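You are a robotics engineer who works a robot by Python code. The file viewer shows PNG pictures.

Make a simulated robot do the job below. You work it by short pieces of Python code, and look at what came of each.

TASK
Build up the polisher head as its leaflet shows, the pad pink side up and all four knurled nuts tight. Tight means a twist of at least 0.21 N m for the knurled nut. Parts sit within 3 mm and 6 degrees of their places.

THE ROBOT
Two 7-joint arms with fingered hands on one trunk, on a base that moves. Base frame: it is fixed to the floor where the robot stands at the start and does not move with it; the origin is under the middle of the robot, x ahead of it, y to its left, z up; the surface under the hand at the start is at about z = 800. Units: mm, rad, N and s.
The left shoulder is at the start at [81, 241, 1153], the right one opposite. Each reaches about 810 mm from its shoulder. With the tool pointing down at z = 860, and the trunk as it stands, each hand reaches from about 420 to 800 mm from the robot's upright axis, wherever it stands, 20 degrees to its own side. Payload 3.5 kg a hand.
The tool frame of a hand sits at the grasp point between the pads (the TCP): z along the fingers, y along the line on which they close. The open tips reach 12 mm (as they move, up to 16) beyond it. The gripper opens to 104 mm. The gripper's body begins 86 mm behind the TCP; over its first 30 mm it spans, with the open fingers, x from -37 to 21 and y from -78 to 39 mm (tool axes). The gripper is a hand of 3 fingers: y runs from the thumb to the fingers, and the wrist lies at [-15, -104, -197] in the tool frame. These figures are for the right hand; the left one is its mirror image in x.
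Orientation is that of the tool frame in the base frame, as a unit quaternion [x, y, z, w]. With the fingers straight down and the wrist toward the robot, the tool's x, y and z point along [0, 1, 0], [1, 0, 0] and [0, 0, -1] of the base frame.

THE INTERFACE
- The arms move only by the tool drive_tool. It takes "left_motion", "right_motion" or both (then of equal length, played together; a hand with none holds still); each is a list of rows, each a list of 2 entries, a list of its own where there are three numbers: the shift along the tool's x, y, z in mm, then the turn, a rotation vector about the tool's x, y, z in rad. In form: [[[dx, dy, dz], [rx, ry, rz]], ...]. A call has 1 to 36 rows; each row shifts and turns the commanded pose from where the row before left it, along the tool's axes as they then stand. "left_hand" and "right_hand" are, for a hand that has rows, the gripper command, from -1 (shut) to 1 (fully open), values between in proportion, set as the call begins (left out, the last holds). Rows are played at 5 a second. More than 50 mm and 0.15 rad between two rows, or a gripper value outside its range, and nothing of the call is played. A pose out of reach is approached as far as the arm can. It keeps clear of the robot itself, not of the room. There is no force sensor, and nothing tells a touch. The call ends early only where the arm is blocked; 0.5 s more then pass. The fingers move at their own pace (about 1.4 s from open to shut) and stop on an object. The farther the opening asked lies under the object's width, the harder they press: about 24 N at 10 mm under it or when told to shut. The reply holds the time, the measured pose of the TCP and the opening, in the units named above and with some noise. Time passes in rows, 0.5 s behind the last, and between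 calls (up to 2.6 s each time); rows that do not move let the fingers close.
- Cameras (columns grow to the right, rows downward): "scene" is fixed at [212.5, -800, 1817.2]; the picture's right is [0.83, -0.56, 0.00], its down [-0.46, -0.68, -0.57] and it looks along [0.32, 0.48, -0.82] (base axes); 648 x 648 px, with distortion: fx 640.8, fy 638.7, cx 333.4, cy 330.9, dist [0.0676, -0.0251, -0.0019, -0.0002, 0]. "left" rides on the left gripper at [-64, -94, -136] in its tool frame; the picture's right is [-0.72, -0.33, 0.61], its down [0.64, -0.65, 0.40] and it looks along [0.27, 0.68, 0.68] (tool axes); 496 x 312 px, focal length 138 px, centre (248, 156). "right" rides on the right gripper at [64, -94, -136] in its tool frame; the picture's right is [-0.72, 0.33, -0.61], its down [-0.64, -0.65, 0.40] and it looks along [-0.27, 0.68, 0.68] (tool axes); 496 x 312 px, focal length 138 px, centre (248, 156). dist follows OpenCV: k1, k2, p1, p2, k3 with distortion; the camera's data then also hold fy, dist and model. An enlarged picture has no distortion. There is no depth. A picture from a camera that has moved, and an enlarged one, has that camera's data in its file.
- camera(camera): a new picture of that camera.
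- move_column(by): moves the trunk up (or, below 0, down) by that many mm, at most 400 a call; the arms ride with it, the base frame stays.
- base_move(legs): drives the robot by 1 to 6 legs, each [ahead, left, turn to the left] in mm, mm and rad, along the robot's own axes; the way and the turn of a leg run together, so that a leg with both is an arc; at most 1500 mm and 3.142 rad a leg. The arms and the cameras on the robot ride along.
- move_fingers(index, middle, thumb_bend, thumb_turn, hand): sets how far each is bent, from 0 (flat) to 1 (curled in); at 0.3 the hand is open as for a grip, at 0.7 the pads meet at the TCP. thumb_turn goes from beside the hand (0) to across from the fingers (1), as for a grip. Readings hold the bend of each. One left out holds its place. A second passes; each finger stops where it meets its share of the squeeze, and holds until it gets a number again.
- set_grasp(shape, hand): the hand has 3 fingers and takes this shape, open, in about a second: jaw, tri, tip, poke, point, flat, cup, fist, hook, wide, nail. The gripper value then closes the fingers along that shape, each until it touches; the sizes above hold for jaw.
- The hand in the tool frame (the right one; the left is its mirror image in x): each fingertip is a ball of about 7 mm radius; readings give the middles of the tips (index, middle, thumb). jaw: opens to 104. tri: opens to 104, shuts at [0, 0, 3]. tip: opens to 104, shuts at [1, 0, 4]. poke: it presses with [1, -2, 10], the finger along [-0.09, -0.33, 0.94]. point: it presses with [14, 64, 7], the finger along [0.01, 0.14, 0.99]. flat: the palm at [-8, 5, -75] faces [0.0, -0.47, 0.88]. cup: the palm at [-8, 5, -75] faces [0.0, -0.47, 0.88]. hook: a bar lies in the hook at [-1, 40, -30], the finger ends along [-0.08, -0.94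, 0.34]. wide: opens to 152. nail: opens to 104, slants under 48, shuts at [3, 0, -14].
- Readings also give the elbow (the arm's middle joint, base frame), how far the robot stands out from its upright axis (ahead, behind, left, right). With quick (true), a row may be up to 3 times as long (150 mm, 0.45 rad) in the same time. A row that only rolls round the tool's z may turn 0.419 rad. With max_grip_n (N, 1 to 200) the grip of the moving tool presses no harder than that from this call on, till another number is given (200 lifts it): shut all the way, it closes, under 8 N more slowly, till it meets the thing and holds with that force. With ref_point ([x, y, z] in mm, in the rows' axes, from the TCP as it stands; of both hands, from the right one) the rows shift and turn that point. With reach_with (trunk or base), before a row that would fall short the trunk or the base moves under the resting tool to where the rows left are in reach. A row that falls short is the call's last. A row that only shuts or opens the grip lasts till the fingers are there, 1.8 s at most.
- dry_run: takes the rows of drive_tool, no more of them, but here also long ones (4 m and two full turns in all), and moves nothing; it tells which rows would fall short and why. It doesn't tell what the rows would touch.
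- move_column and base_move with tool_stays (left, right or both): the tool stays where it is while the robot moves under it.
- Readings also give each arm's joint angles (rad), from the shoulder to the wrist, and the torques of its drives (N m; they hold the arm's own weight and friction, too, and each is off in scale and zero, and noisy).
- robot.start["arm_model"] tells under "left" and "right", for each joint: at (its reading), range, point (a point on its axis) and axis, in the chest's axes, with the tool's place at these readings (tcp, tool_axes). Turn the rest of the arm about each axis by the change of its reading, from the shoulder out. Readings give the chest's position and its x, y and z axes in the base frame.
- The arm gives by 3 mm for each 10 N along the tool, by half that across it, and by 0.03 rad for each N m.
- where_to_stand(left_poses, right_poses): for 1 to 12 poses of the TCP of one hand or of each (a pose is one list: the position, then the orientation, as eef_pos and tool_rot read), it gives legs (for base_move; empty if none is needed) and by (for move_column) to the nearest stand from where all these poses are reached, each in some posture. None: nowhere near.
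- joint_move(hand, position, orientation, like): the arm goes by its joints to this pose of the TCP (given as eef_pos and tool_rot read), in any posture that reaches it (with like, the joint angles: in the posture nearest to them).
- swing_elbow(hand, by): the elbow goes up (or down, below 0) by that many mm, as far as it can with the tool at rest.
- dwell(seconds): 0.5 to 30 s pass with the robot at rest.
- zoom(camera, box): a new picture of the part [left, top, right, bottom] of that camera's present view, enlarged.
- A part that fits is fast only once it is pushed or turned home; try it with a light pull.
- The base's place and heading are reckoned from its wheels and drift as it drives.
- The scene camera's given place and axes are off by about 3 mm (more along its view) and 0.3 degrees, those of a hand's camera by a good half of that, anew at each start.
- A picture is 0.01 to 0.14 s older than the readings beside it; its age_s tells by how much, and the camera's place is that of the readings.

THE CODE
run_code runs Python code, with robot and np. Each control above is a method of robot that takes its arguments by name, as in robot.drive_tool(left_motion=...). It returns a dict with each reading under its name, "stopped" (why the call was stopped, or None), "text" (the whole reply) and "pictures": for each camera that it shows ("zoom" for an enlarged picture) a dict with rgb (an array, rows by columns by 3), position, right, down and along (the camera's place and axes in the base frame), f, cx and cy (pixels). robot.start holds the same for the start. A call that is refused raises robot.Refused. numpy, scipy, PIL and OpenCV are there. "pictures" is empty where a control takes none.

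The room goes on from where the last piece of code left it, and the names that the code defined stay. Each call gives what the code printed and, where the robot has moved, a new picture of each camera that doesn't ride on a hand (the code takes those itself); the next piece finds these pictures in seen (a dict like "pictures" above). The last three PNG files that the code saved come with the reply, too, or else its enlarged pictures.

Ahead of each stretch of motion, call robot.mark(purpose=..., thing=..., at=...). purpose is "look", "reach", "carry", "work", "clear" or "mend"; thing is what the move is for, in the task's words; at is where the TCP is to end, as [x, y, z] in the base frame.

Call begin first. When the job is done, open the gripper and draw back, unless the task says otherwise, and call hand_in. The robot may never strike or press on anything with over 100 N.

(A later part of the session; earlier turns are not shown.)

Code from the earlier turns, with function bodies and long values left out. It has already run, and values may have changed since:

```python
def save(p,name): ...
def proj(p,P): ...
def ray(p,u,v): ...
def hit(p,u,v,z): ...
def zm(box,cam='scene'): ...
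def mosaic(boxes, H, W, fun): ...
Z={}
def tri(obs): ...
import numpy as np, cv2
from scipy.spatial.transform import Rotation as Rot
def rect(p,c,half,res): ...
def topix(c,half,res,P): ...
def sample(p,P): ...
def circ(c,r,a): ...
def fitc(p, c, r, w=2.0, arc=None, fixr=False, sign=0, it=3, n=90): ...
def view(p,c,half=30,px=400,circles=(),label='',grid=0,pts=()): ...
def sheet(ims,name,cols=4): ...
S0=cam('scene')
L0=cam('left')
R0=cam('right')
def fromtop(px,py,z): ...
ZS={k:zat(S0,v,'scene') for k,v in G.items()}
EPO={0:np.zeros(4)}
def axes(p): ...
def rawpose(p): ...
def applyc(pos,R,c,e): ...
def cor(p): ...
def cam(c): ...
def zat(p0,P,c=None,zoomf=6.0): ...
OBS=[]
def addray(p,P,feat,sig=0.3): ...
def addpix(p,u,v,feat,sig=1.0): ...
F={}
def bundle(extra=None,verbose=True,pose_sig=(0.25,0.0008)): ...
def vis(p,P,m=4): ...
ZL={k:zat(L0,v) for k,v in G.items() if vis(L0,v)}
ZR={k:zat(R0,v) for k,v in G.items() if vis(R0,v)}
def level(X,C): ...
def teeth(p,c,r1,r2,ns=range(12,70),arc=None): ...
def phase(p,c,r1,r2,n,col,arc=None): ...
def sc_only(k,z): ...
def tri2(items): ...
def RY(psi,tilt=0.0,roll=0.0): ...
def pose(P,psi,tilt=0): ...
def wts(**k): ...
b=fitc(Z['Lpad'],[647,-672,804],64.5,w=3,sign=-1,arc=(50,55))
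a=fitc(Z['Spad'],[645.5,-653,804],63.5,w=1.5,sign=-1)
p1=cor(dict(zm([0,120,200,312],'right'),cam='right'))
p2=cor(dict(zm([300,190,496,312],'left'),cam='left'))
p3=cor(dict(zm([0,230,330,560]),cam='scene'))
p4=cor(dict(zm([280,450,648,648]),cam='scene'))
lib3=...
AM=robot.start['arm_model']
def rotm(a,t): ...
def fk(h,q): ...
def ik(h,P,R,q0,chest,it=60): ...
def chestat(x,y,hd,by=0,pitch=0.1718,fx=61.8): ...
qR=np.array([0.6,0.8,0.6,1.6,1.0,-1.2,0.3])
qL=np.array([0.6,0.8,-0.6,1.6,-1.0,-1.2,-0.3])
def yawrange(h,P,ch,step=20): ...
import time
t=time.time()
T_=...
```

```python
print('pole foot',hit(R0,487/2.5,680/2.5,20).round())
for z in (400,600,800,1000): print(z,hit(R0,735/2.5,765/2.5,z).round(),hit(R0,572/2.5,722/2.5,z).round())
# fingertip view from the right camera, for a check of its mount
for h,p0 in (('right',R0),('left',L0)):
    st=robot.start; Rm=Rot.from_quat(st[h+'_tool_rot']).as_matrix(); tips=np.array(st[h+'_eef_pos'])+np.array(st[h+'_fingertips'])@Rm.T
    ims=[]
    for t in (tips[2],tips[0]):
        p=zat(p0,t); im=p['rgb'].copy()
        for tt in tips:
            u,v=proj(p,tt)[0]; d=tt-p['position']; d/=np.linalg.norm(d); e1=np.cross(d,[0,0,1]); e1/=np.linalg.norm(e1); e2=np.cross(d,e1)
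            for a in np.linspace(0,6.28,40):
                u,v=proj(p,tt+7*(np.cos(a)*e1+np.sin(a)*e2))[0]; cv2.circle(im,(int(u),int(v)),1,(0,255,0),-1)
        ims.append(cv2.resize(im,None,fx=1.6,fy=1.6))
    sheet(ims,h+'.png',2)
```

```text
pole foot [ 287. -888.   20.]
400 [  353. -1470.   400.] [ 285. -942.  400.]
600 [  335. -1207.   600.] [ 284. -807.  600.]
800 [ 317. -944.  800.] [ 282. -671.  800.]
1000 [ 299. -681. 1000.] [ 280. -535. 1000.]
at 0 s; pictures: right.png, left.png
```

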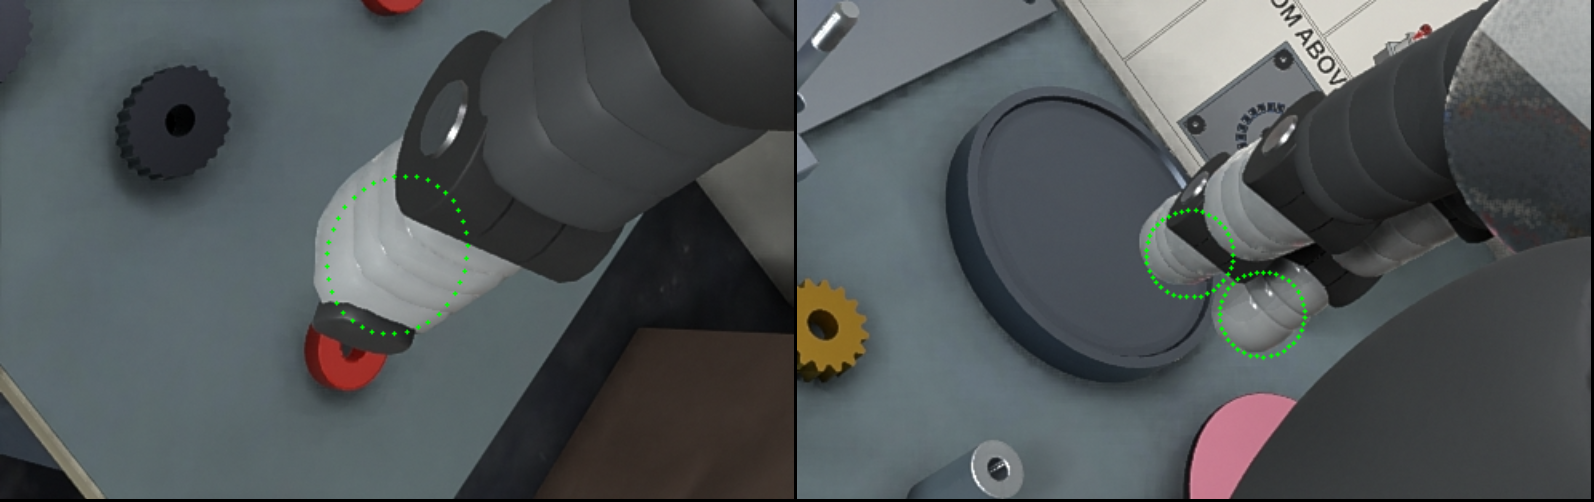

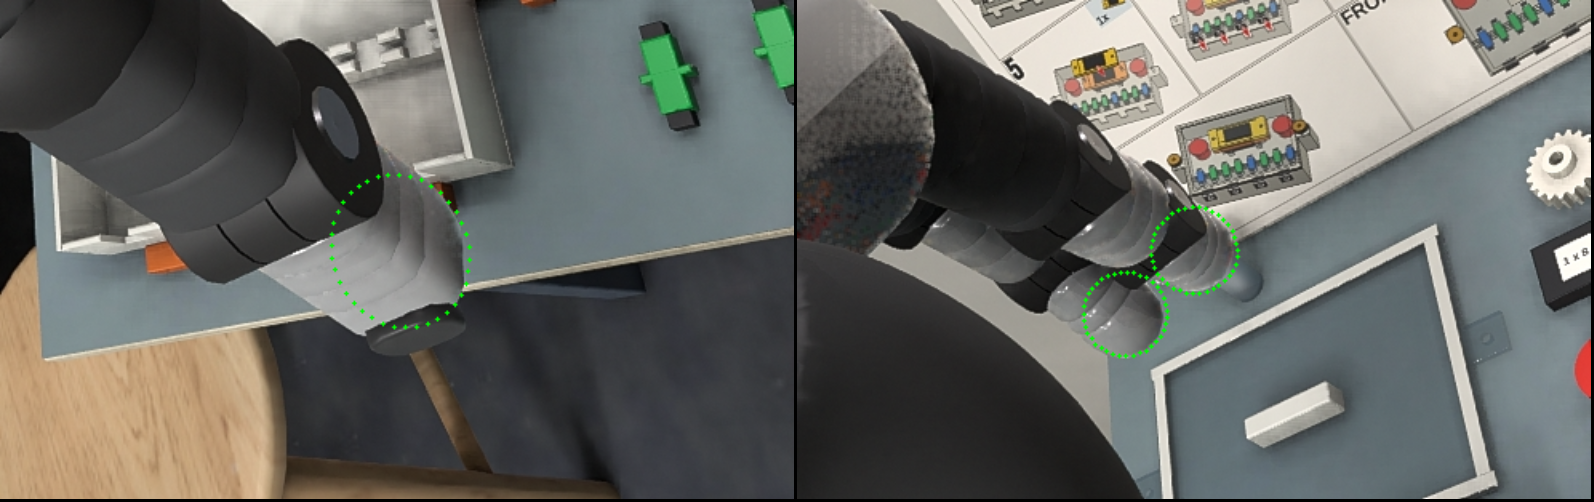

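```python
robot.mark(purpose="reach",thing="sun gear",at=[378,-617,1094])
ST=robot.base_move(legs=[[166,-61,-0.3]]); print(ST['text'])
EP=1; EPO[1]=np.zeros(4)
```

```text
clock: 1.8
left_eef_pos: [618.8, -234.0, 1250.1]
left_tool_rot: [0.805, 0.593, -0.001, -0.001]
left_gripper_width: 103.7
left_shape: jaw
left_bend: [0.3, 0.3, 0.3, 0.97]
left_fingertips: [[-5.6, 57.7, 3.0], [11.1, 58.8, 4.1], [-0.1, -59.2, 2.8]]
left_joint angles: [2.159, 0.08, -1.054, 1.415, 1.237, -2.011, 1.199]
left_joint torques: [12.45, 1.57, 3.99, -1.33, -0.58, 0.16, -0.02]
left_elbow: [563.8, 37.1, 1289.7]
right_eef_pos: [378.1, -618.8, 1095.5]
right_tool_rot: [0.806, 0.592, 0.0, 0.0]
right_gripper_width: 103.8
right_shape: jaw
right_bend: [0.3, 0.3, 0.3, 0.97]
right_fingertips: [[5.8, 58.1, 3.2], [-10.8, 59.6, 3.7], [0.4, -58.7, 2.4]]
right_joint angles: [0.051, 1.288, 0.913, 2.19, 1.475, -1.789, 0.394]
right_joint torques: [4.58, 9.75, 5.88, -1.31, 0.01, 0.74, 0.11]
right_elbow: [84.6, -625.3, 1093.0]
trunk travel left (down, up): [-250.0, 504.0]
robot x, y, heading: [155.6, -86.2, -0.3]
stands out: [562.0, 240.0, 309.0, 603.0]
chest position: [215.6, -103.4, 1156.0]
chest axes: [[0.9405, -0.2934, -0.1713], [0.2978, 0.9546, 0.0003], [0.1635, -0.0513, 0.9852]]
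at 2 s; pictures: scene
```

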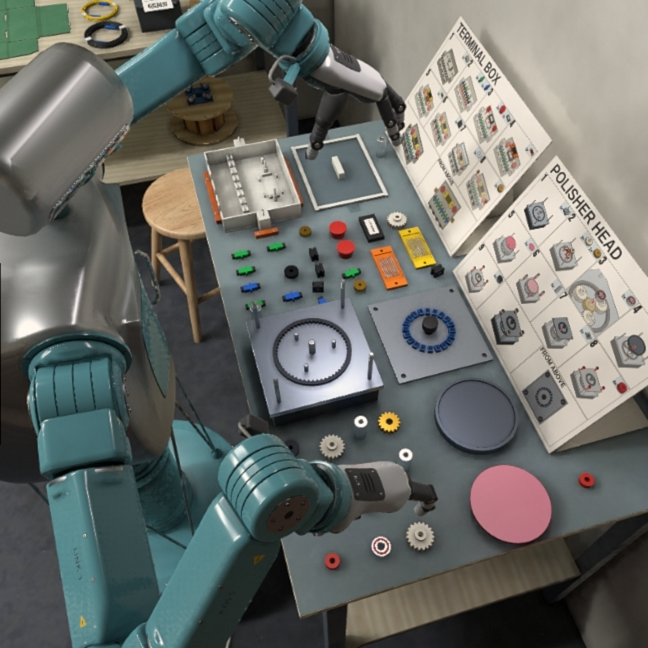

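```python
lib4=r'''
def frad(k):
    if k=='shaft': return 4.4
    if k[:3]=='pin': return 2.4
    if k in('FL','FR','NL','NR'): return 3.05
    if k[0]=='h': return 4.9
    if k=='ring': return 69.8
    return {'su':6.28,'pl':4.3,'be':14.3,'sp':10.8,'re':4.43,'nu':4.28}[k[:2]]
def observe(p0,ks,w=1.5,off=(0,0,0),px=170,tol=0.12):
    out=[];ims=[]
    for k in ks:
        P=F[k]+np.array(off,float)
        if not vis(p0,P,6): continue
        dist=np.linalg.norm(P-p0['position'])
        p=zat(p0,P); r0=frad(k); small=r0<4 or k=='shaft'
        # coarse search by edge score
        a=np.linspace(0,2*np.pi,40,endpoint=False); g=np.arange(-w,w+.01,0.3); D=np.array([(x,y,0) for x in g for y in g])
        C1=(circ(P,r0-.35,a)[None]+D[:,None]).reshape(-1,3); C2=(circ(P,r0+.35,a)[None]+D[:,None]).reshape(-1,3)
        s=np.sqrt(np.linalg.norm(sample(p,C1)-sample(p,C2),axis=1)).reshape(len(D),-1).mean(1)
        c=P+D[s.argmax()]
        c,r,e=fitc(p,c,r0,w=0.6,fixr=True,it=1)
        c2,r2,e2=fitc(p,c,r0,w=0.6,it=1)
        ok=e<tol and abs(r2-r0)<0.25 and s.max()>3.5
        out.append((k,p,c,ok)); ims.append(view(p,P,max(r0*1.5,8),px,circles=[(c,r0)],label='%s%s'%(k,'' if ok else ' X')))
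    return out,ims
def commit(out,skip=(),force=(),sig=0.25):
    for k,p,c,ok in out:
        if (ok and k not in skip) or k in force: addray(p,c,k,sig*(1.5 if k[:2] in('sp','be','pi','sh') else 1))
'''
exec(lib4)
S1=cam('scene'); L1=cam('left'); R1=cam('right')
print(L1['pos0'],R1['pos0'])
LOOSE=['sun','pl1','pl2','pl3','bear','sp1','sp2','sp3','sp4','red1','red2','red3','red4','nut1','nut2','nut3','nut4','hFL','hFR','hNL','hNR']
FIX=['shaft','pinA','pinB','pinC','FL','FR','NL','NR']
oS,iS=observe(S1,['pinC','NR'],w=1.0)
oR,iR=observe(R1,LOOSE+FIX,w=6); oL,iL=observe(L1,LOOSE+FIX,w=6)
sheet(iS+iR+iL,'z1.png',11)
for o in (oR,oL): print([(k,(c-F[k])[:2].round(1).tolist()) for k,p,c,ok in o if ok])
```

```text
[ 509.6 -266.5 1385.2] [ 307.6 -528.  1229.9]
[('sun', [2.7, 0.9]), ('pl1', [2.5, 0.6]), ('pl2', [2.7, 0.6]), ('bear', [2.4, 0.3]), ('sp1', [2.8, 0.9]), ('sp2', [2.8, 0.6]), ('red1', [2.6, 0.6]), ('red2', [2.7, 0.5]), ('red3', [2.6, 0.0]), ('red4', [3.0, 1.2]), ('nut1', [2.3, 0.6]), ('nut2', [2.3, 0.4]), ('nut3', [2.4, 0.3]), ('hFL', [3.9, 2.7]), ('hFR', [3.6, 1.8]), ('hNL', [3.3, 2.4]), ('hNR', [3.0, 1.5]), ('shaft', [2.6, 1.9]), ('pinB', [1.3, 1.0]), ('FR', [3.0, 0.9])]
[('sun', [2.4, 0.3]), ('pl1', [2.5, -0.1]), ('pl2', [3.2, 0.6]), ('sp2', [2.7, 0.3]), ('sp3', [1.2, -0.6]), ('sp4', [0.3, 1.2]), ('red1', [2.7, -0.0]), ('red2', [2.9, -0.0]), ('red4', [3.3, 1.5]), ('nut1', [2.4, -0.3]), ('nut4', [1.1, -0.0]), ('hFL', [1.8, 1.2]), ('hFR', [2.1, 1.2]), ('hNL', [1.5, 0.6]), ('hNR', [2.1, 0.6]), ('shaft', [1.9, -0.1]), ('pinA', [1.8, -0.4]), ('pinB', [1.5, -0.2]), ('pinC', [2.0, -0.0]), ('FL', [1.3, 0.0]), ('FR', [2.0, 0.2]), ('NL', [1.6, -0.6]), ('NR', [2.2, -0.3])]
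at 2 s; pictures: z1.png
```

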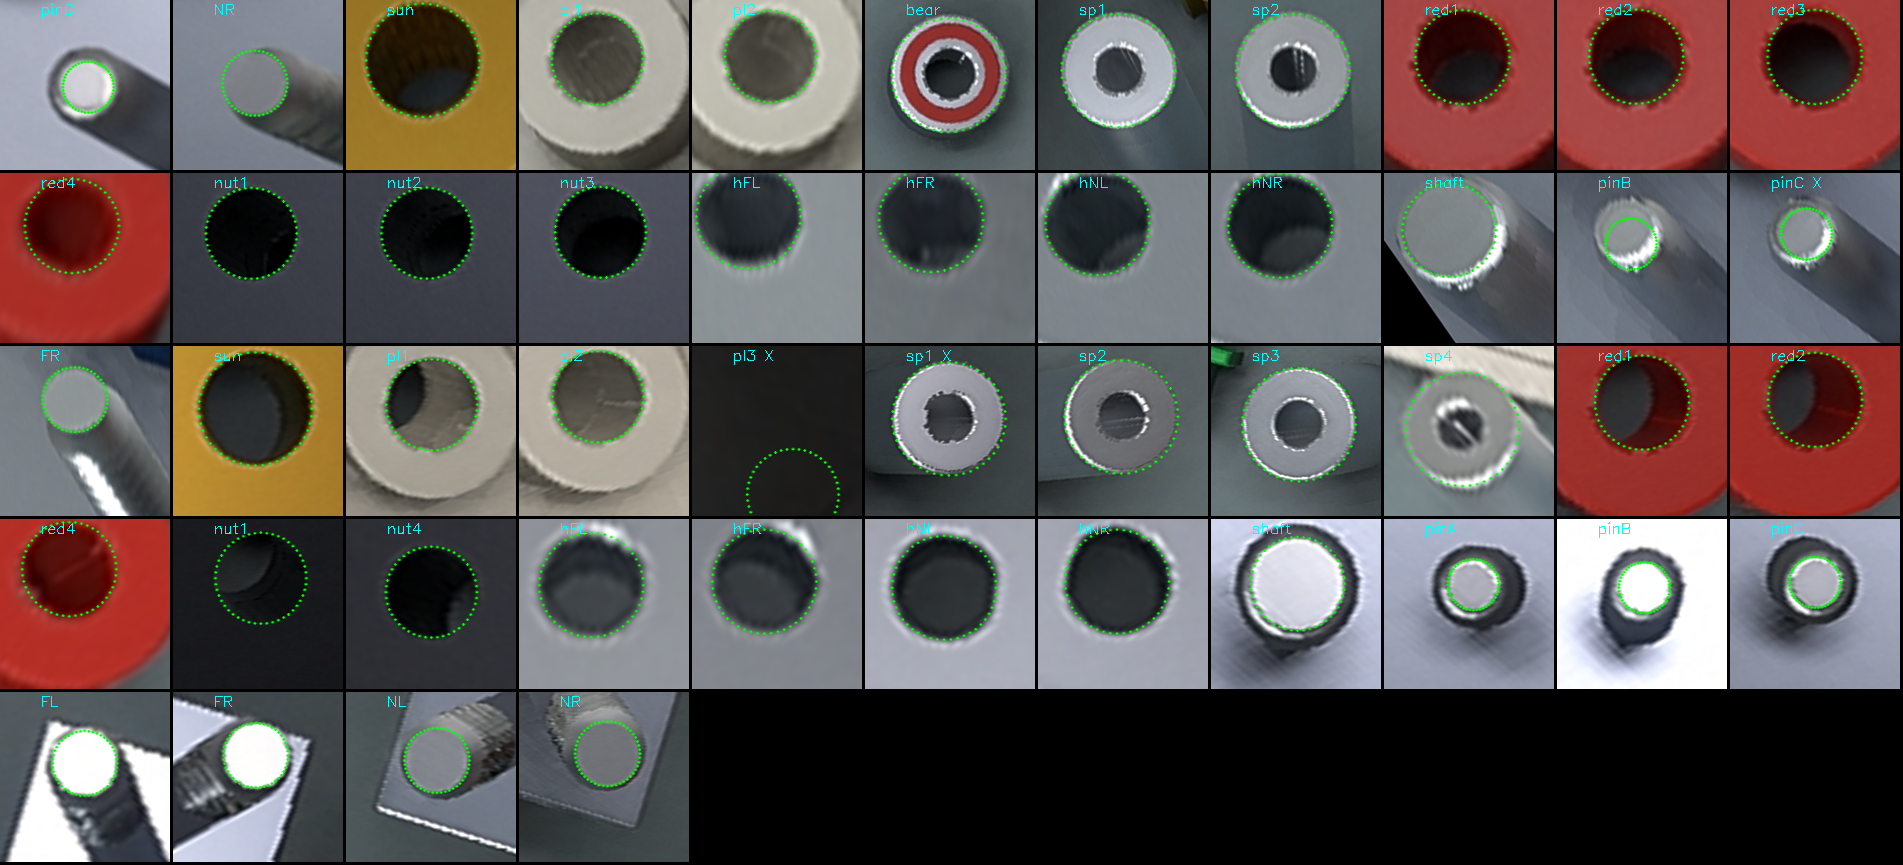

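```python
commit(oS); commit(oR,skip=('pinB',)); commit(oL,skip=('sp2',))
for o in OBS: o['ep']=1-o['ep']
for p in [S0,L0,R0]+list(Z.values())+list(ZS.values())+list(ZL.values())+list(ZR.values()):
    if 'ep' in p: p['ep']=1
EP=0
for p in (S1,L1,R1): p['ep']=0
OBS[:]=[o for o in OBS if not(o['feat']=='NL' and o['cam']=='right')]
def level2(X,C):
    out=level(X,C)
    for a,b in (('FL','FR'),('FR','NR'),('NR','NL'),('NL','FL'),('hFL','hFR'),('hFR','hNR'),('hNR','hNL'),('hNL','hFL')):
        if a in X and b in X: out.append((np.linalg.norm((X[a]-X[b])[:2])-160)/0.3)
    return out
dk=bundle(level2,pose_sig=(0.5,0.0012)); print({k:v.round(1).tolist() for k,v in F.items()})
for k,v in dk.items(): print(k,v[:3].round(2),(v[3:]*1000).round(1))
```

```text
scene [-0.8  1.6 -1.7] [-0.15 -0.21 -0.08] sd [1.8 1.5 1.6] [0.06 0.09 0.1 ]
left [-0.7  1.1 -0.7] [ 0.02 -0.06 -0.08] sd [1.2 1.3 1.6] [0.09 0.08 0.09]
right [ 0.8 -0.2  2.1] [-0.03  0.05  0.18] sd [1.2 1.2 1.6] [0.09 0.08 0.09]
epoch 1 [ 1.412   0.2577 -0.0299  0.0032]
rms 0.11 worst [('pinB', 'right', np.float64(0.39)), ('pinB', 'left', np.float64(0.27)), ('pinC', 'scene', np.float64(0.27)), ('pinB', 'left', np.float64(0.28)), ('pl3', 'right', np.float64(0.18)), ('pinC', 'left', np.float64(0.22))] feat sd [1.56 1.4  1.55]
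{'shaft': [518.7, -266.6, 897.6], 'FL': [618.8, -213.9, 942.8], 'FR': [571.3, -366.7, 942.8], 'NL': [466.0, -166.4, 942.8], 'NR': [418.5, -319.2, 942.8], 'cNL': [450.6, -142.8, 864.1], 'cFR': [583.0, -389.6, 860.7], 'sun': [569.8, -432.2, 810.9], 'pl1': [461.6, -415.6, 817.9], 'sp1': [517.3, -419.0, 846.7], 'red1': [474.4, -474.5, 808.8], 'pl3': [874.7, -47.8, 817.9], 'sp2': [543.8, -508.2, 846.7], 'sp3': [489.4, -111.6, 846.7], 'sp4': [975.1, 151.6, 846.7], 'red2': [455.3, -531.3, 808.8], 'red4': [776.9, -693.5, 808.8], 'nut1': [400.6, -380.5, 814.8], 'nut2': [372.4, -428.2, 814.8], 'nut3': [381.6, -490.0, 814.8], 'nut4': [606.0, -47.4, 814.8], 'pinA': [510.1, -227.9, 883.5], 'pinB': [556.6, -278.1, 883.5], 'pinC': [489.7, -293.3, 883.5], 'hFL': [849.1, -264.4, 805.6], 'hFR': [801.5, -417.2, 805.6], 'hNL': [696.3, -216.9, 805.6], 'hNR': [648.8, -369.7, 805.6], 'pl2': [492.7, -617.0, 817.9], 'red3': [358.3, -572.3, 808.8], 'bear': [432.9, -595.7, 806.9], 'pad': [638.1, -655.3, 820.9], 'platen': [699.7, -505.0, 820.7]}
('left', np.float64(390.0), np.float64(-67.2), np.float64(1386.5)) [0.12 0.11 0.16] [-0.2 -0.6 -0.3]
('left', np.float64(509.6), np.float64(-266.5), np.float64(1385.2)) [-0.18 -0.01 -0.18] [0.3 0.4 0.1]
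('right', np.float64(275.2), np.float64(-377.4), np.float64(1229.9)) [ 0.11 -0.04 -0.09] [ 0.2 -0.5  1.3]
('right', np.float64(307.6), np.float64(-528.0), np.float64(1229.9)) [-0.03  0.02  0.17] [-0.3  0.7 -0.8]
at 2 s; pictures: none, as the robot has not moved
```

```python
def toolview(p,P,R,xoff=0,px=4):
    # rectify on the tool's y-z plane
    ys=np.arange(-170,110,1/px*1.0); zs=np.arange(-240,30,1/px*1.0)
    Y,Zz=np.meshgrid(ys,zs); W=np.array(P)+np.stack([Y*0+xoff,Y,Zz],-1).reshape(-1,3)@R.T
    uv=(proj(p,W)-.5).astype(np.float32).reshape(*Y.shape,2); im=np.ascontiguousarray(cv2.remap(p['rgb'],uv[...,0],uv[...,1],cv2.INTER_CUBIC))
    for y in range(-160,101,20):
        cv2.putText(im,str(y),(int((y+170)*px)-12,12),0,0.4,(255,255,0),1)
        for z in range(-220,21,20): cv2.circle(im,(int((y+170)*px),int((z+240)*px)),1,(255,255,0),-1)
    for z in range(-220,21,20): cv2.putText(im,str(z),(0,int((z+240)*px)+4),0,0.4,(255,255,0),1)
    return im
def meas(h,st=None):
    st=st or ST; return np.array(st[h+'_eef_pos'],float),Rot.from_quat(st[h+'_tool_rot']).as_matrix()
cor(S1);cor(L1);cor(R1)
P,R=meas('left'); p=zat(S1,P+R@[0,-30,-100],zoomf=3.2); a=toolview(p,P,R,px=3)
P,R=meas('right'); print(proj(L1,P)); q=zat(L1,P+R@[0,-30,-80],zoomf=2); 
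sheet([a,p['rgb'],q['rgb']],'z1.png',2)
```

```text
[[1021.31906668  -32.19442619]]
at 2 s; pictures: z1.png
```

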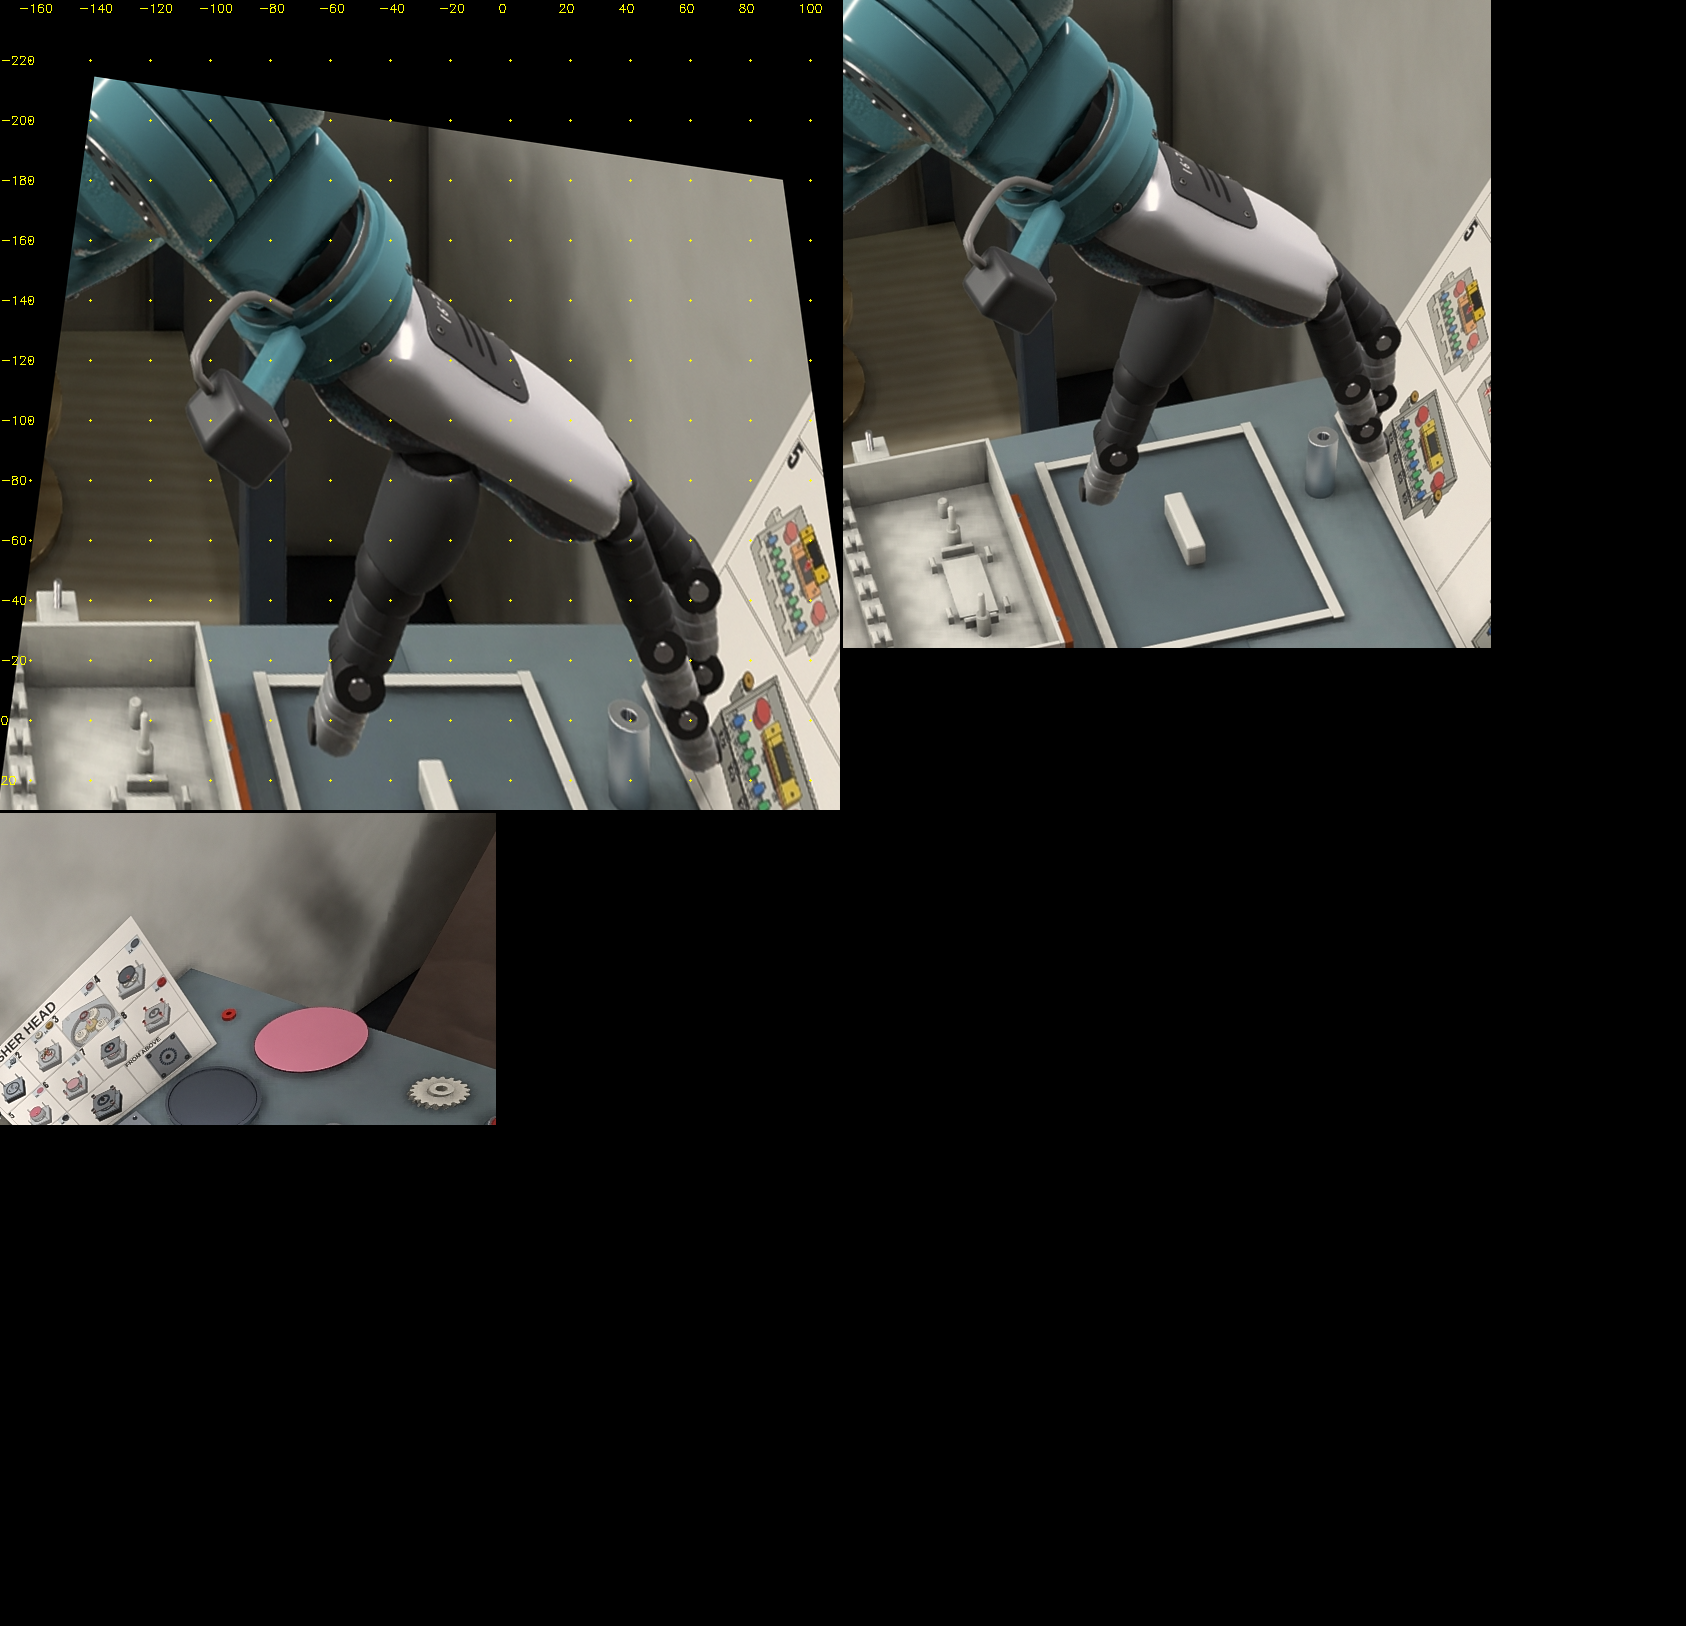

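```python
lib5=r'''
TZ0=798.8; TH=np.radians(-17.35); U=np.array([np.cos(TH),np.sin(TH),0]); V=np.array([-np.sin(TH),np.cos(TH),0]); UP=np.array([0,0,1.])
def handpts(h,w,tz=7.0):
    ty=w/2+7.5; s=1 if h=='right' else -1; k=max(0,(104-w)/104)
    caps=[((0,-25,-85),(0,(-25-ty)/2-5*k,-42),17,13),((0,(-25-ty)/2-5*k,-42),(0,-ty-3*k,-12),11,9),((0,-ty-3*k,-12),(0,-ty,tz-1),8.5,7.5)]
    for x0,x1 in ((14,6),(-14,-11)):
        pip=((x0+x1)/2,(36+ty)/2+8+8*k,-36)
        caps+=[((x0,36,-80),pip,9,9),(pip,(x1,ty+3+6*k,tz-16),8.5,8),((x1,ty+3+6*k,tz-16),(x1,ty,tz),7.5,7.2)]
    caps+=[((-2,22,-92),(-5,-50,-130),24,30),((-10,-62,-145),(-15,-104,-197),38,55),((64,-94,-136),(66,-98,-142),24,24)]
    P=[];r=[]
    for a,b,r0,r1 in caps:
        for t in np.linspace(0,1,6): P.append(np.array(a)*(1-t)+np.array(b)*t); r.append(r0*(1-t)+r1*t)
    return np.array(P)*[s,1,1],np.array(r)
def sd_cyl(P,c,r,z0,z1):
    d=np.stack([np.hypot(P[:,0]-c[0],P[:,1]-c[1])-r,np.abs(P[:,2]-(z0+z1)/2)-(z1-z0)/2],1); return np.linalg.norm(np.maximum(d,0),axis=1)+np.minimum(d.max(1),0)
def sd_box(P,c,hu,hv,z0,z1):
    q=P-np.array([c[0],c[1],(z0+z1)/2]); d=np.abs(np.stack([q@U,q@V,q[:,2]],1))-[hu,hv,(z1-z0)/2]; return np.linalg.norm(np.maximum(d,0),axis=1)+np.minimum(d.max(1),0)
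def sd_leaf(P,u0,v0,v1):
    u=P@U-u0; z=P[:,2]-TZ0; v=P@V; s=u*0.5+z*0.866; n=-u*0.866+z*0.5
    d=np.stack([np.abs(v-(v0+v1)/2)-(v1-v0)/2,np.abs(s-150)-150,np.abs(n+30)-30],1); return np.linalg.norm(np.maximum(d,0),axis=1)+np.minimum(d.max(1),0)
OB={}
def cyl(k,c,r,z0,z1): c=np.array(c,float); OB[k]=lambda P:sd_cyl(P,c,r,z0,z1)
def box(k,c,hu,hv,z0,z1): c=np.array(c,float); OB[k]=lambda P:sd_box(P,c,hu,hv,z0,z1)
def clear(h,P,R,w,skip=(),tz=7.0):
    Q,r=handpts(h,w,tz); Q=np.array(P)+Q@R.T
    return min(((f(Q)-r).min(),k) for k,f in OB.items() if k not in skip)
def scan(h,P,w,skip=(),rng=range(-90,121,15),tz=7.0):
    return ' '.join('%d:%.0f%s'%((psi,)+(lambda c:(c[0],'' if c[0]>8 else '('+c[1]+')'))(clear(h,P,RY(psi),w,skip,tz))) for psi in rng)
'''
exec(lib5)
DIM={'su':(19.3,12),'pl':(21.5,19),'be':(14,8),'sp':(11,48),'re':(11.5,10),'nu':(15,16)}
for k in LOOSE[:17]: cyl(k,F[k],DIM[k[:2]][0],TZ0,TZ0+DIM[k[:2]][1])
CEN=np.mean([F[k] for k in ('FL','FR','NL','NR')],0); print(CEN)
# base plate height
for p in (L1,R1,S1): cor(p)
Zs=zat(S1,CEN*[1,1,0]+[0,0,862]-100*U-100*V); Zr=zat(R1,CEN*[1,1,0]+[0,0,862]+100*U-100*V); Zl=zat(L1,CEN*[1,1,0]+[0,0,862]+100*U-100*V);Zs2=zat(S1,CEN*[1,1,0]+[0,0,862]+100*U-100*V)
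c=CEN*[1,1,0]+[0,0,862]+90*U-90*V
sheet([view(p,c,25,500,grid=5,circles=[([F['FR'][0],F['FR'][1],862],3.7)]) for p in (Zs2,Zr,Zl)],'z1.png',3)
F['platen']=F['platen']+[3.0,0,-1.4]; F['pad']=F['pad']+[3.4,-0.1,-1.4]
cyl('platen',F['platen'],71,TZ0,820); cyl('pad',F['pad'],63,TZ0,820)
TP=np.mean([F[k] for k in ('hFL','hFR','hNL','hNR')],0); box('tp',TP,92,92,TZ0,806); cyl('tpk',TP,14,806,839); cyl('tpc',TP,50,806,816)
box('base',CEN,100,100,TZ0,861.5)
for k in ('FL','FR','NL','NR'): cyl(k,F[k],4,860,F[k][2])
for k in ('pinA','pinB','pinC'): cyl(k,F[k],3.6,860,F[k][2])
cyl('shaft',F['shaft'],5.6,860,F['shaft'][2])
OB['ring']=lambda P:np.maximum(sd_cyl(P,CEN,70,860,871.3),60.3-np.hypot(P[:,0]-CEN[0],P[:,1]-CEN[1]))
cor(S0); a=hit(S0,453.5,271,TZ0); b=hit(S0,549,453,TZ0); c=hit(S0,452,257,TZ0); d=hit(S0,385,132,TZ0); print([(round(x@U),round(x@V)) for x in (a,b,c,d)])
OB['leaf1']=lambda P,a=a,b=b:sd_leaf(P,a@U,b@V,a@V); OB['leaf2']=lambda P,c=c,d=d:sd_leaf(P,c@U,c@V,d@V)
def ft(px,py,z):
    P=np.array([1100-py/1.5,400-px/1.5,805.]); d=P-S0['pos0']; u,v=proj(dict(robot.start['pictures']['scene']),P)[0]; return hit(S0,u,v,z)
box('splitter',ft(641,404,815),20,37,TZ0,815); box('yellow',ft(797,338,808),22,56,TZ0,810); box('orange',ft(812,461,808),22,56,TZ0,810)
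box('lid',ft(360,345,805),83,112,TZ0,808); box('lidh',ft(340,331,822),7,30,TZ0,823)
for i,(x,y) in enumerate([(548,712),(514,820),(580,840),(646,860),(712,882),(745,774),(770,574)]): box('ad%d'%i,ft(x,y,808),21,11,TZ0,810)
for i,(x,y) in enumerate([(636,625),(702,646),(754,685),(815,712)]): cyl('gr%d'%i,ft(x,y,812),17,TZ0,816)
for k,w,z in (('sun',52,815),('pl1',56,815),('pl2',56,815),('bear',40,813.5)):
    print(k,scan('right',[F[k][0],F[k][1],z],w,skip=[k]))
print('pl3',scan('left',[F['pl3'][0],F['pl3'][1],816],56,skip=['pl3'],rng=range(-120,61,15)))
print('sun@',scan('right',[CEN[0],CEN[1],880],48,skip=['shaft','base']))
cyl('sunp',CEN,19.3,861,874)
for k in ('pinA','pinB','pinC'): print(k,scan('right',[F[k][0],F[k][1],880],52,skip=[k,'base']))
for k in ('pinA','pinB'): print('L',k,scan('left',[F[k][0],F[k][1],880],52,skip=[k,'base'],rng=range(-135,61,15)))
del OB['sunp']
```

```text
[ 518.68630237 -266.55822629  942.76436528]
[(916, 53), (916, -368), (927, 89), (923, 512)]
sun -90:-19(FR) -75:-8(FR) -60:6(FR) -45:10 -30:3(sp1) -15:-1(sp1) 0:2(sp1) 15:9 30:11 45:0(base) 60:-11(base) 75:-12(base) 90:-13(base) 105:-12(base) 120:-7(base)
pl1 -90:5(NR) -75:-1(NR) -60:4(red1) -45:0(NR) -30:-14(NR) -15:-10(sp1) 0:-6(sp1) 15:-10(sp1) 30:-1(sp1) 45:4(base) 60:2(base) 75:2(base) 90:1(base) 105:3(base) 120:9
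pl2 -90:40 -75:31 -60:22 -45:13 -30:8(bear) -15:7(bear) 0:11 15:18 30:27 45:36 60:45 75:44 90:34 105:25 120:16
bear -90:24 -75:17 -60:9 -45:3(pl2) -30:1(pl2) -15:1(pl2) 0:-0(pl2) 15:2(pl2) 30:9 45:18 60:18 75:19 90:17 105:19 120:16
pl3 -120:-8(yellow) -105:-8(yellow) -90:-8(yellow) -75:-8(yellow) -60:-5(yellow) -45:0(splitter) -30:-3(splitter) -15:-4(splitter) 0:-2(splitter) 15:2(splitter) 30:8(splitter) 45:3(yellow) 60:-6(yellow)
sun@ -90:-1(pinA) -75:-4(pinA) -60:1(pinA) -45:2(pinB) -30:-6(pinB) -15:-2(pinB) 0:-8(pinB) 15:-1(pinB) 30:-1(pinC) 45:-4(pinC) 60:1(pinC) 75:1(pinA) 90:-7(pinA) 105:-2(pinA) 120:-8(pinA)
pinA -90:-11(shaft) -75:-8(sunp) -60:-12(shaft) -45:-8(sunp) -30:-7(sunp) -15:-5(ring) 0:-4(ring) 15:-4(ring) 30:-5(ring) 45:-5(ring) 60:-5(ring) 75:-8(sunp) 90:-8(sunp) 105:-10(shaft) 120:-8(sunp)
pinB -90:-5(ring) -75:-5(ring) -60:-5(ring) -45:-8(sunp) -30:-8(sunp) -15:-10(shaft) 0:-8(sunp) 15:-6(sunp) 30:-5(ring) 45:-5(ring) 60:-5(ring) 75:-5(ring) 90:-5(ring) 105:-5(ring) 120:-5(sunp)
pinC -90:-5(ring) -75:-5(ring) -60:-5(ring) -45:-5(ring) -30:-5(ring) -15:-5(ring) 0:-5(sunp) 15:-8(sunp) 30:-11(shaft) 45:-8(sunp) 60:-12(shaft) 75:-8(sunp) 90:-7(sunp) 105:-5(ring) 120:-4(ring)
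L pinA -135:-5(ring) -120:-8(sunp) -105:-8(sunp) -90:-11(shaft) -75:-9(shaft) -60:-8(sunp) -45:-8(sunp) -30:-5(ring) -15:-5(ring) 0:-4(ring) 15:-5(ring) 30:-5(ring) 45:-5(ring) 60:-5(ring)
L pinB -135:-5(ring) -120:-5(ring) -105:-5(ring) -90:-5(ring) -75:-5(ring) -60:-5(ring) -45:-8(sunp) -30:-8(sunp) -15:-10(shaft) 0:-8(sunp) 15:-6(sunp) 30:-5(ring) 45:-5(ring) 60:-5(ring)
at 2 s; pictures: z1.png
```

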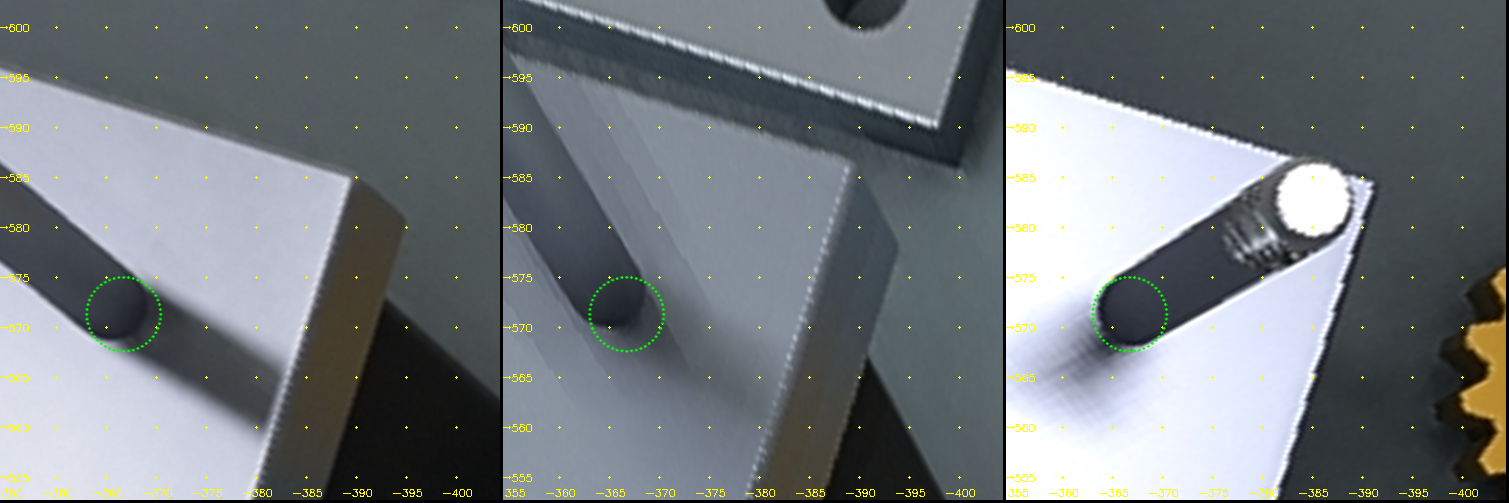

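```python
PZ=863.8; box('base',CEN,97,97,TZ0,PZ)
c=CEN*[1,1,0]+[0,0,871.3]; p=zat(L1,c,zoomf=3); p2=zat(S1,c)
for q in (p,p2):
    col=sample(q,circ(c,66,np.linspace(0,6,30))).mean(0)
    print(sorted([(round(phase(q,c,61,62,n,col)[1],1),n,round(phase(q,c,61,62,n,col)[0],2)) for n in range(50,62)])[-2:])
sheet([view(q,c,75,900,circles=[(c,60.5)]) for q in (p,p2)],'z1.png',2)
def tcp_for(h,c,psi,ox=-1.5):   # TCP so that the part's axis lies at tool x=ox
    R=RY(psi); return np.array(c,float)-R[:,0]*(ox if h=='right' else -ox)
def scan2(h,c,z,w,skip,rng):
    return ' '.join('%d:%.0f'%(psi,clear(h,tcp_for(h,[c[0],c[1],z],psi),RY(psi),w,skip)[0]) for psi in rng)
print('sun',scan2('right',F['sun'],815.3,50,['sun'],range(0,50,5)))
print('sun@',scan2('right',CEN,883,45,['shaft'],range(-60,90,5)))
print('pl1',scan2('right',F['pl1'],815.3,53,['pl1','sun'],range(-75,100,5)))
print('pl3',scan2('left',F['pl3'],815.3,53,['pl3'],range(-60,50,5)))
print('pl3 R',scan2('right',F['pl3'],815.3,53,['pl3'],range(-60,50,5)))
cyl('sunp',CEN,19.3,PZ,PZ+12)
for k in ('pinA','pinB','pinC'): print(k,scan2('right',F[k],884.5,48,[k],range(-90,110,10)))
print('L pinA',scan2('left',F['pinA'],884.5,48,['pinA'],range(-120,50,10)))
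print('L pinB',scan2('left',F['pinB'],884.5,48,['pinB'],range(-120,50,10)))
del OB['sunp']
```

```text
[(np.float64(18.5), 53, np.float64(-1.04)), (np.float64(36.8), 54, np.float64(-1.39))]
[(np.float64(13.9), 53, np.float64(0.53)), (np.float64(32.5), 54, np.float64(-1.46))]
sun 0:2 5:4 10:6 15:8 20:10 25:13 30:13 35:9 40:5 45:2
sun@ -60:1 -55:3 -50:3 -45:0 -40:-2 -35:-4 -30:-5 -25:-4 -20:-3 -15:-1 -10:-3 -5:-5 0:-5 5:-4 10:-2 15:1 20:3 25:4 30:1 35:-1 40:-2 45:-3 50:-2 55:-1 60:1 65:3 70:3 75:0 80:-2 85:-4
pl1 -75:-1 -70:-0 -65:1 -60:4 -55:6 -50:7 -45:2 -40:-6 -35:-12 -30:-14 -25:-10 -20:-9 -15:-9 -10:-9 -5:-6 0:-7 5:-9 10:-9 15:-9 20:-7 25:-3 30:1 35:5 40:8 45:6 50:6 55:5 60:5 65:5 70:6 75:6 80:5 85:5 90:5 95:6
pl3 -60:-5 -55:-4 -50:-2 -45:1 -40:-0 -35:-1 -30:-2 -25:-2 -20:-3 -15:-2 -10:-2 -5:-1 0:-1 5:1 10:2 15:4 20:5 25:7 30:9 35:6 40:3 45:1
pl3 R -60:-7 -55:-5 -50:-3 -45:-1 -40:1 -35:-0 -30:-1 -25:-2 -20:-2 -15:-3 -10:-2 -5:-2 0:-1 5:-1 10:1 15:2 20:4 25:5 30:7 35:9 40:6 45:3
pinA -90:-12 -80:-8 -70:-9 -60:-11 -50:-5 -40:-5 -30:-5 -20:-0 -10:-0 0:-0 10:-1 20:-1 30:-1 40:-1 50:-1 60:-1 70:-3 80:-5 90:-5 100:-7
pinB -90:-1 -80:-1 -70:-1 -60:-1 -50:-3 -40:-5 -30:-5 -20:-7 -10:-8 0:-5 10:-5 20:-3 30:-1 40:-1 50:-1 60:-1 70:-1 80:-1 90:-0 100:-0
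pinC -90:-1 -80:-1 -70:-1 -60:-1 -50:-1 -40:-1 -30:-0 -20:-0 -10:-1 0:-5 10:-5 20:-6 30:-12 40:-8 50:-9 60:-11 70:-5 80:-5 90:-5 100:-0
L pinA -120:-5 -110:-5 -100:-8 -90:-12 -80:-6 -70:-11 -60:-9 -50:-5 -40:-5 -30:-4 -20:-0 -10:-0 0:-0 10:-1 20:-1 30:-1 40:-1
L pinB -120:-0 -110:-1 -100:-1 -90:-1 -80:-1 -70:-1 -60:-1 -50:-5 -40:-5 -30:-5 -20:-8 -10:-6 0:-5 10:-5 20:-1 30:-1 40:-1
at 2 s; pictures: z1.png
```

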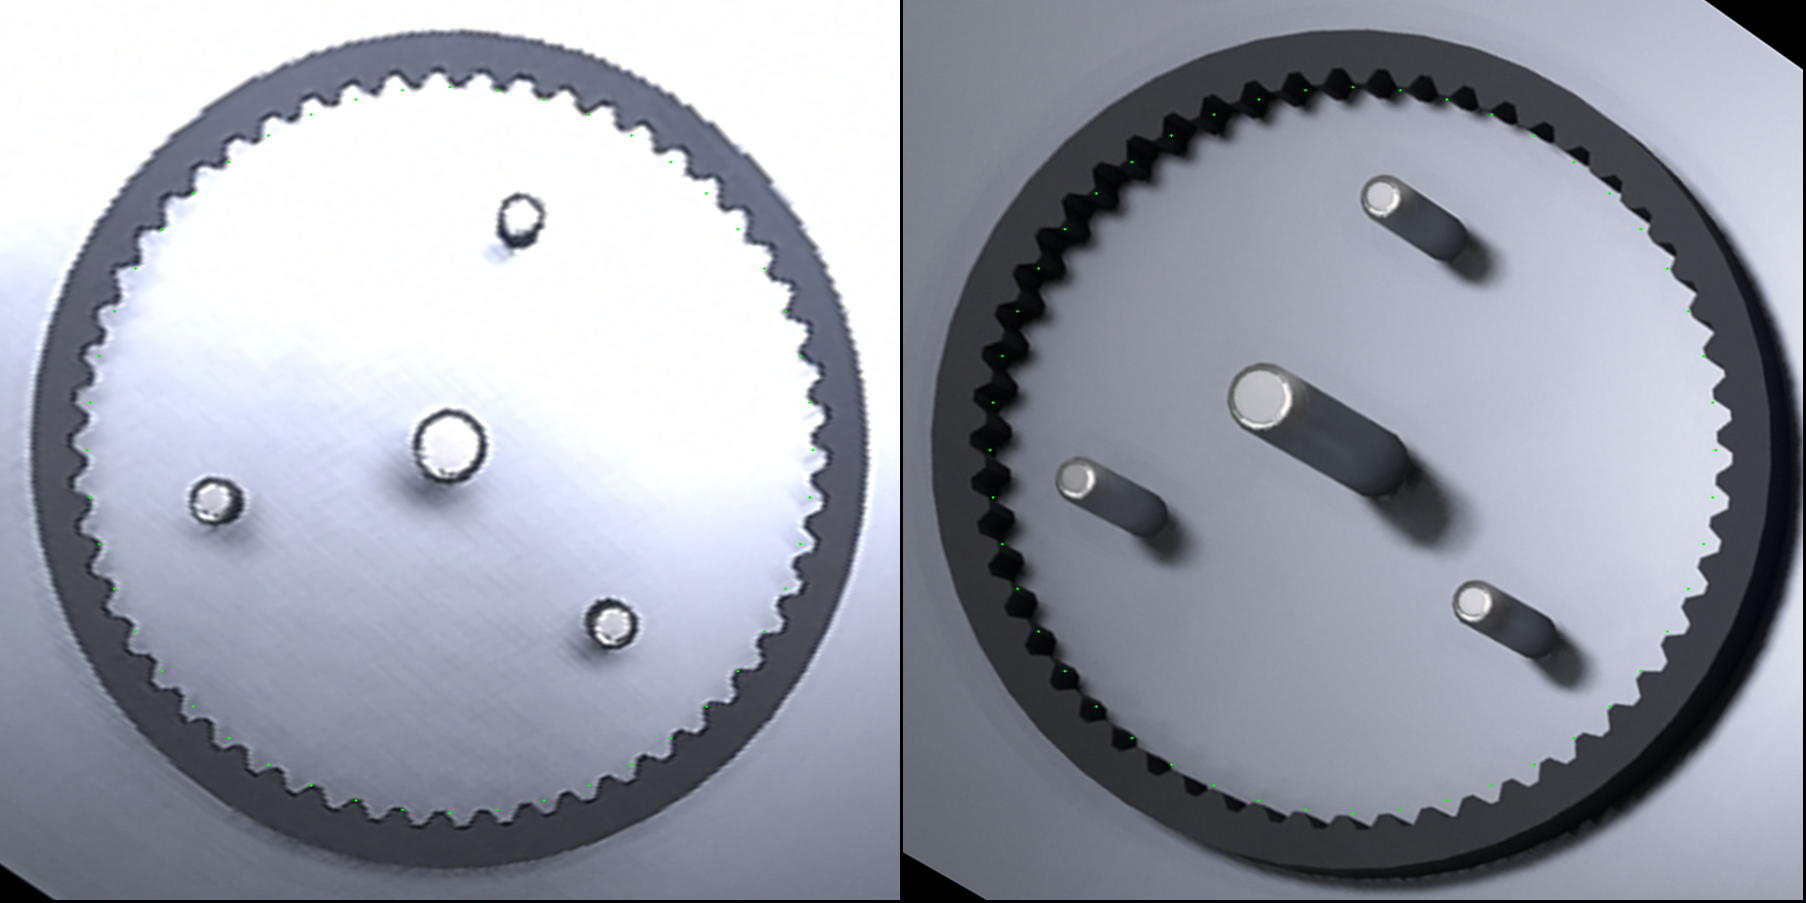

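```python
lib6=r'''
def torows(poses,P,R):
    rows=[]
    for p,r in poses:
        rows.append([[float(x) for x in R.T@(np.array(p,float)-P)],[float(x) for x in Rot.from_matrix(R.T@r).as_rotvec()]]); P=np.array(p,float); R=r
    return rows
def dry(h,poses):
    return robot.dry_run(**{h+'_motion':torows(poses,*meas(h))})['text'].split('\n')[0]
def W(c,z,psi): return (np.array([c[0],c[1],z],float),RY(psi))
def chest(st=None):
    st=st or ST; return np.array(st['chest position']),Rot.from_matrix(np.array(st['chest axes']).T).as_matrix()
def yawof(R): return np.degrees(np.arctan2(R[1,1],R[0,1]))
'''
exec(lib6)
print(chest())
def pp(a,pa,b,pb,za=815,zb=883): return [W(a,930,pa),W(a,za,pa),W(a,980,pa),W(b,980,pb),W(b,zb,pb),W(b,980,pb)]
seq=pp(F['sun'],25,CEN,23)+pp(F['pl1'],42,F['pinB'],45)+pp(F['pl2'],10,F['pinC'],-20)+pp(F['bear'],35,CEN,25)+pp(F['platen'],-17,CEN,-17)+pp(F['pad'],-17,CEN,-17)
print(dry('right',seq))
print(dry('left',[W([700,-100],1050,-30)]+pp(F['pl3'],28,F['pinA'],-15)))
for by in (0,80,160):
    ch=chestat(155.6,-86.2,-0.3,by); out=[]
    for h,q,c,z,psi in (('right',qR,F['sun'],815,25),('right',qR,CEN,883,23),('right',qR,CEN,980,23),('right',qR,F['pl1'],815,42),('right',qR,F['pinB'],883,45),('right',qR,F['pinC'],883,-20),('right',qR,F['pinC'],980,-20),('right',qR,F['platen'],815,-17),('right',qR,F['pad'],815,-30),('left',qL,F['pl3'],815,28),('left',qL,F['pinA'],883,-15),('left',qL,F['pinA'],980,-15)):
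        r=min((ik(h,[c[0],c[1],z],RY(psi),qq,ch) for qq in (q,np.array(AM[h]['at']))),key=lambda r:(r[1]>1.5,-r[2])); out.append('%.0f/%.2f'%(r[1],r[2]))
    print(by,out)
```

```text
(array([ 215.6, -103.4, 1156. ]), array([[ 9.40517975e-01,  2.97830387e-01,  1.63471707e-01],
       [-2.93379341e-01,  9.54618760e-01, -5.12989711e-02],
       [-1.71331551e-01,  2.88382759e-04,  9.85213386e-01]]))
Traceback (most recent call last):
  File "code25", line 19, in <module>
    print(dry('right',seq))
          ~~~^^^^^^^^^^^^^
Refused: row 24 goes too far
at 2 s; pictures: scene
```

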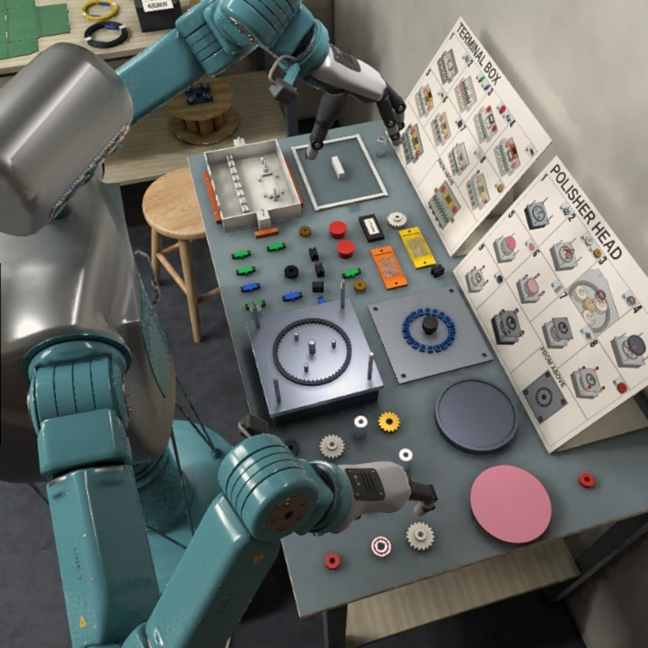

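```python
print(dry('right',seq[:18]))
print(dry('right',seq[18:30]))
print(dry('left',[W([700,-100],1050,-30)]+pp(F['pl3'],28,F['pinA'],-15)))
for by in (0,80,160):
    ch=chestat(155.6,-86.2,-0.3,by); out=[]
    for h,q,c,z,psi in (('right',qR,F['sun'],815,25),('right',qR,CEN,883,23),('right',qR,CEN,980,23),('right',qR,F['pl1'],815,42),('right',qR,F['pinB'],883,45),('right',qR,F['pinC'],883,-20),('right',qR,F['pinC'],980,-20),('right',qR,F['platen'],815,-17),('right',qR,F['pad'],815,-30),('left',qL,F['pl3'],815,28),('left',qL,F['pinA'],883,-15),('left',qL,F['pinA'],980,-15)):
        r=min((ik(h,[c[0],c[1],z],RY(psi),qq,ch) for qq in (q,np.array(AM[h]['at']))),key=lambda r:(r[1]>1.5,-r[2])); out.append('%.0f/%.2f'%(r[1],r[2]))
    print(by,out)
```

```text
right hand would fall short: row 16, 17, 18 (row 16: joint 4 at its end (1 is at the shoulder); short by 124.0 mm and 0.209 rad; another posture of the arm reaches the last pose; with reach_with the robot looks for a place from which the rows are in reach)
every row is in reach
every row is in reach
0 ['0/0.59', '0/0.16', '0/0.13', '0/0.31', '0/0.42', '0/0.04', '11/0.02', '0/0.73', '0/0.78', '0/0.51', '0/0.20', '0/0.30']
80 ['0/0.76', '0/0.28', '0/0.14', '0/0.49', '0/0.53', '0/0.17', '0/0.02', '0/0.67', '0/1.04', '0/0.58', '0/0.20', '0/0.22']
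160 ['0/0.99', '0/0.48', '0/0.25', '0/0.74', '0/0.71', '0/0.38', '0/0.14', '0/0.72', '0/0.74', '17/0.39', '0/0.31', '0/0.16']
at 2 s; pictures: scene
```

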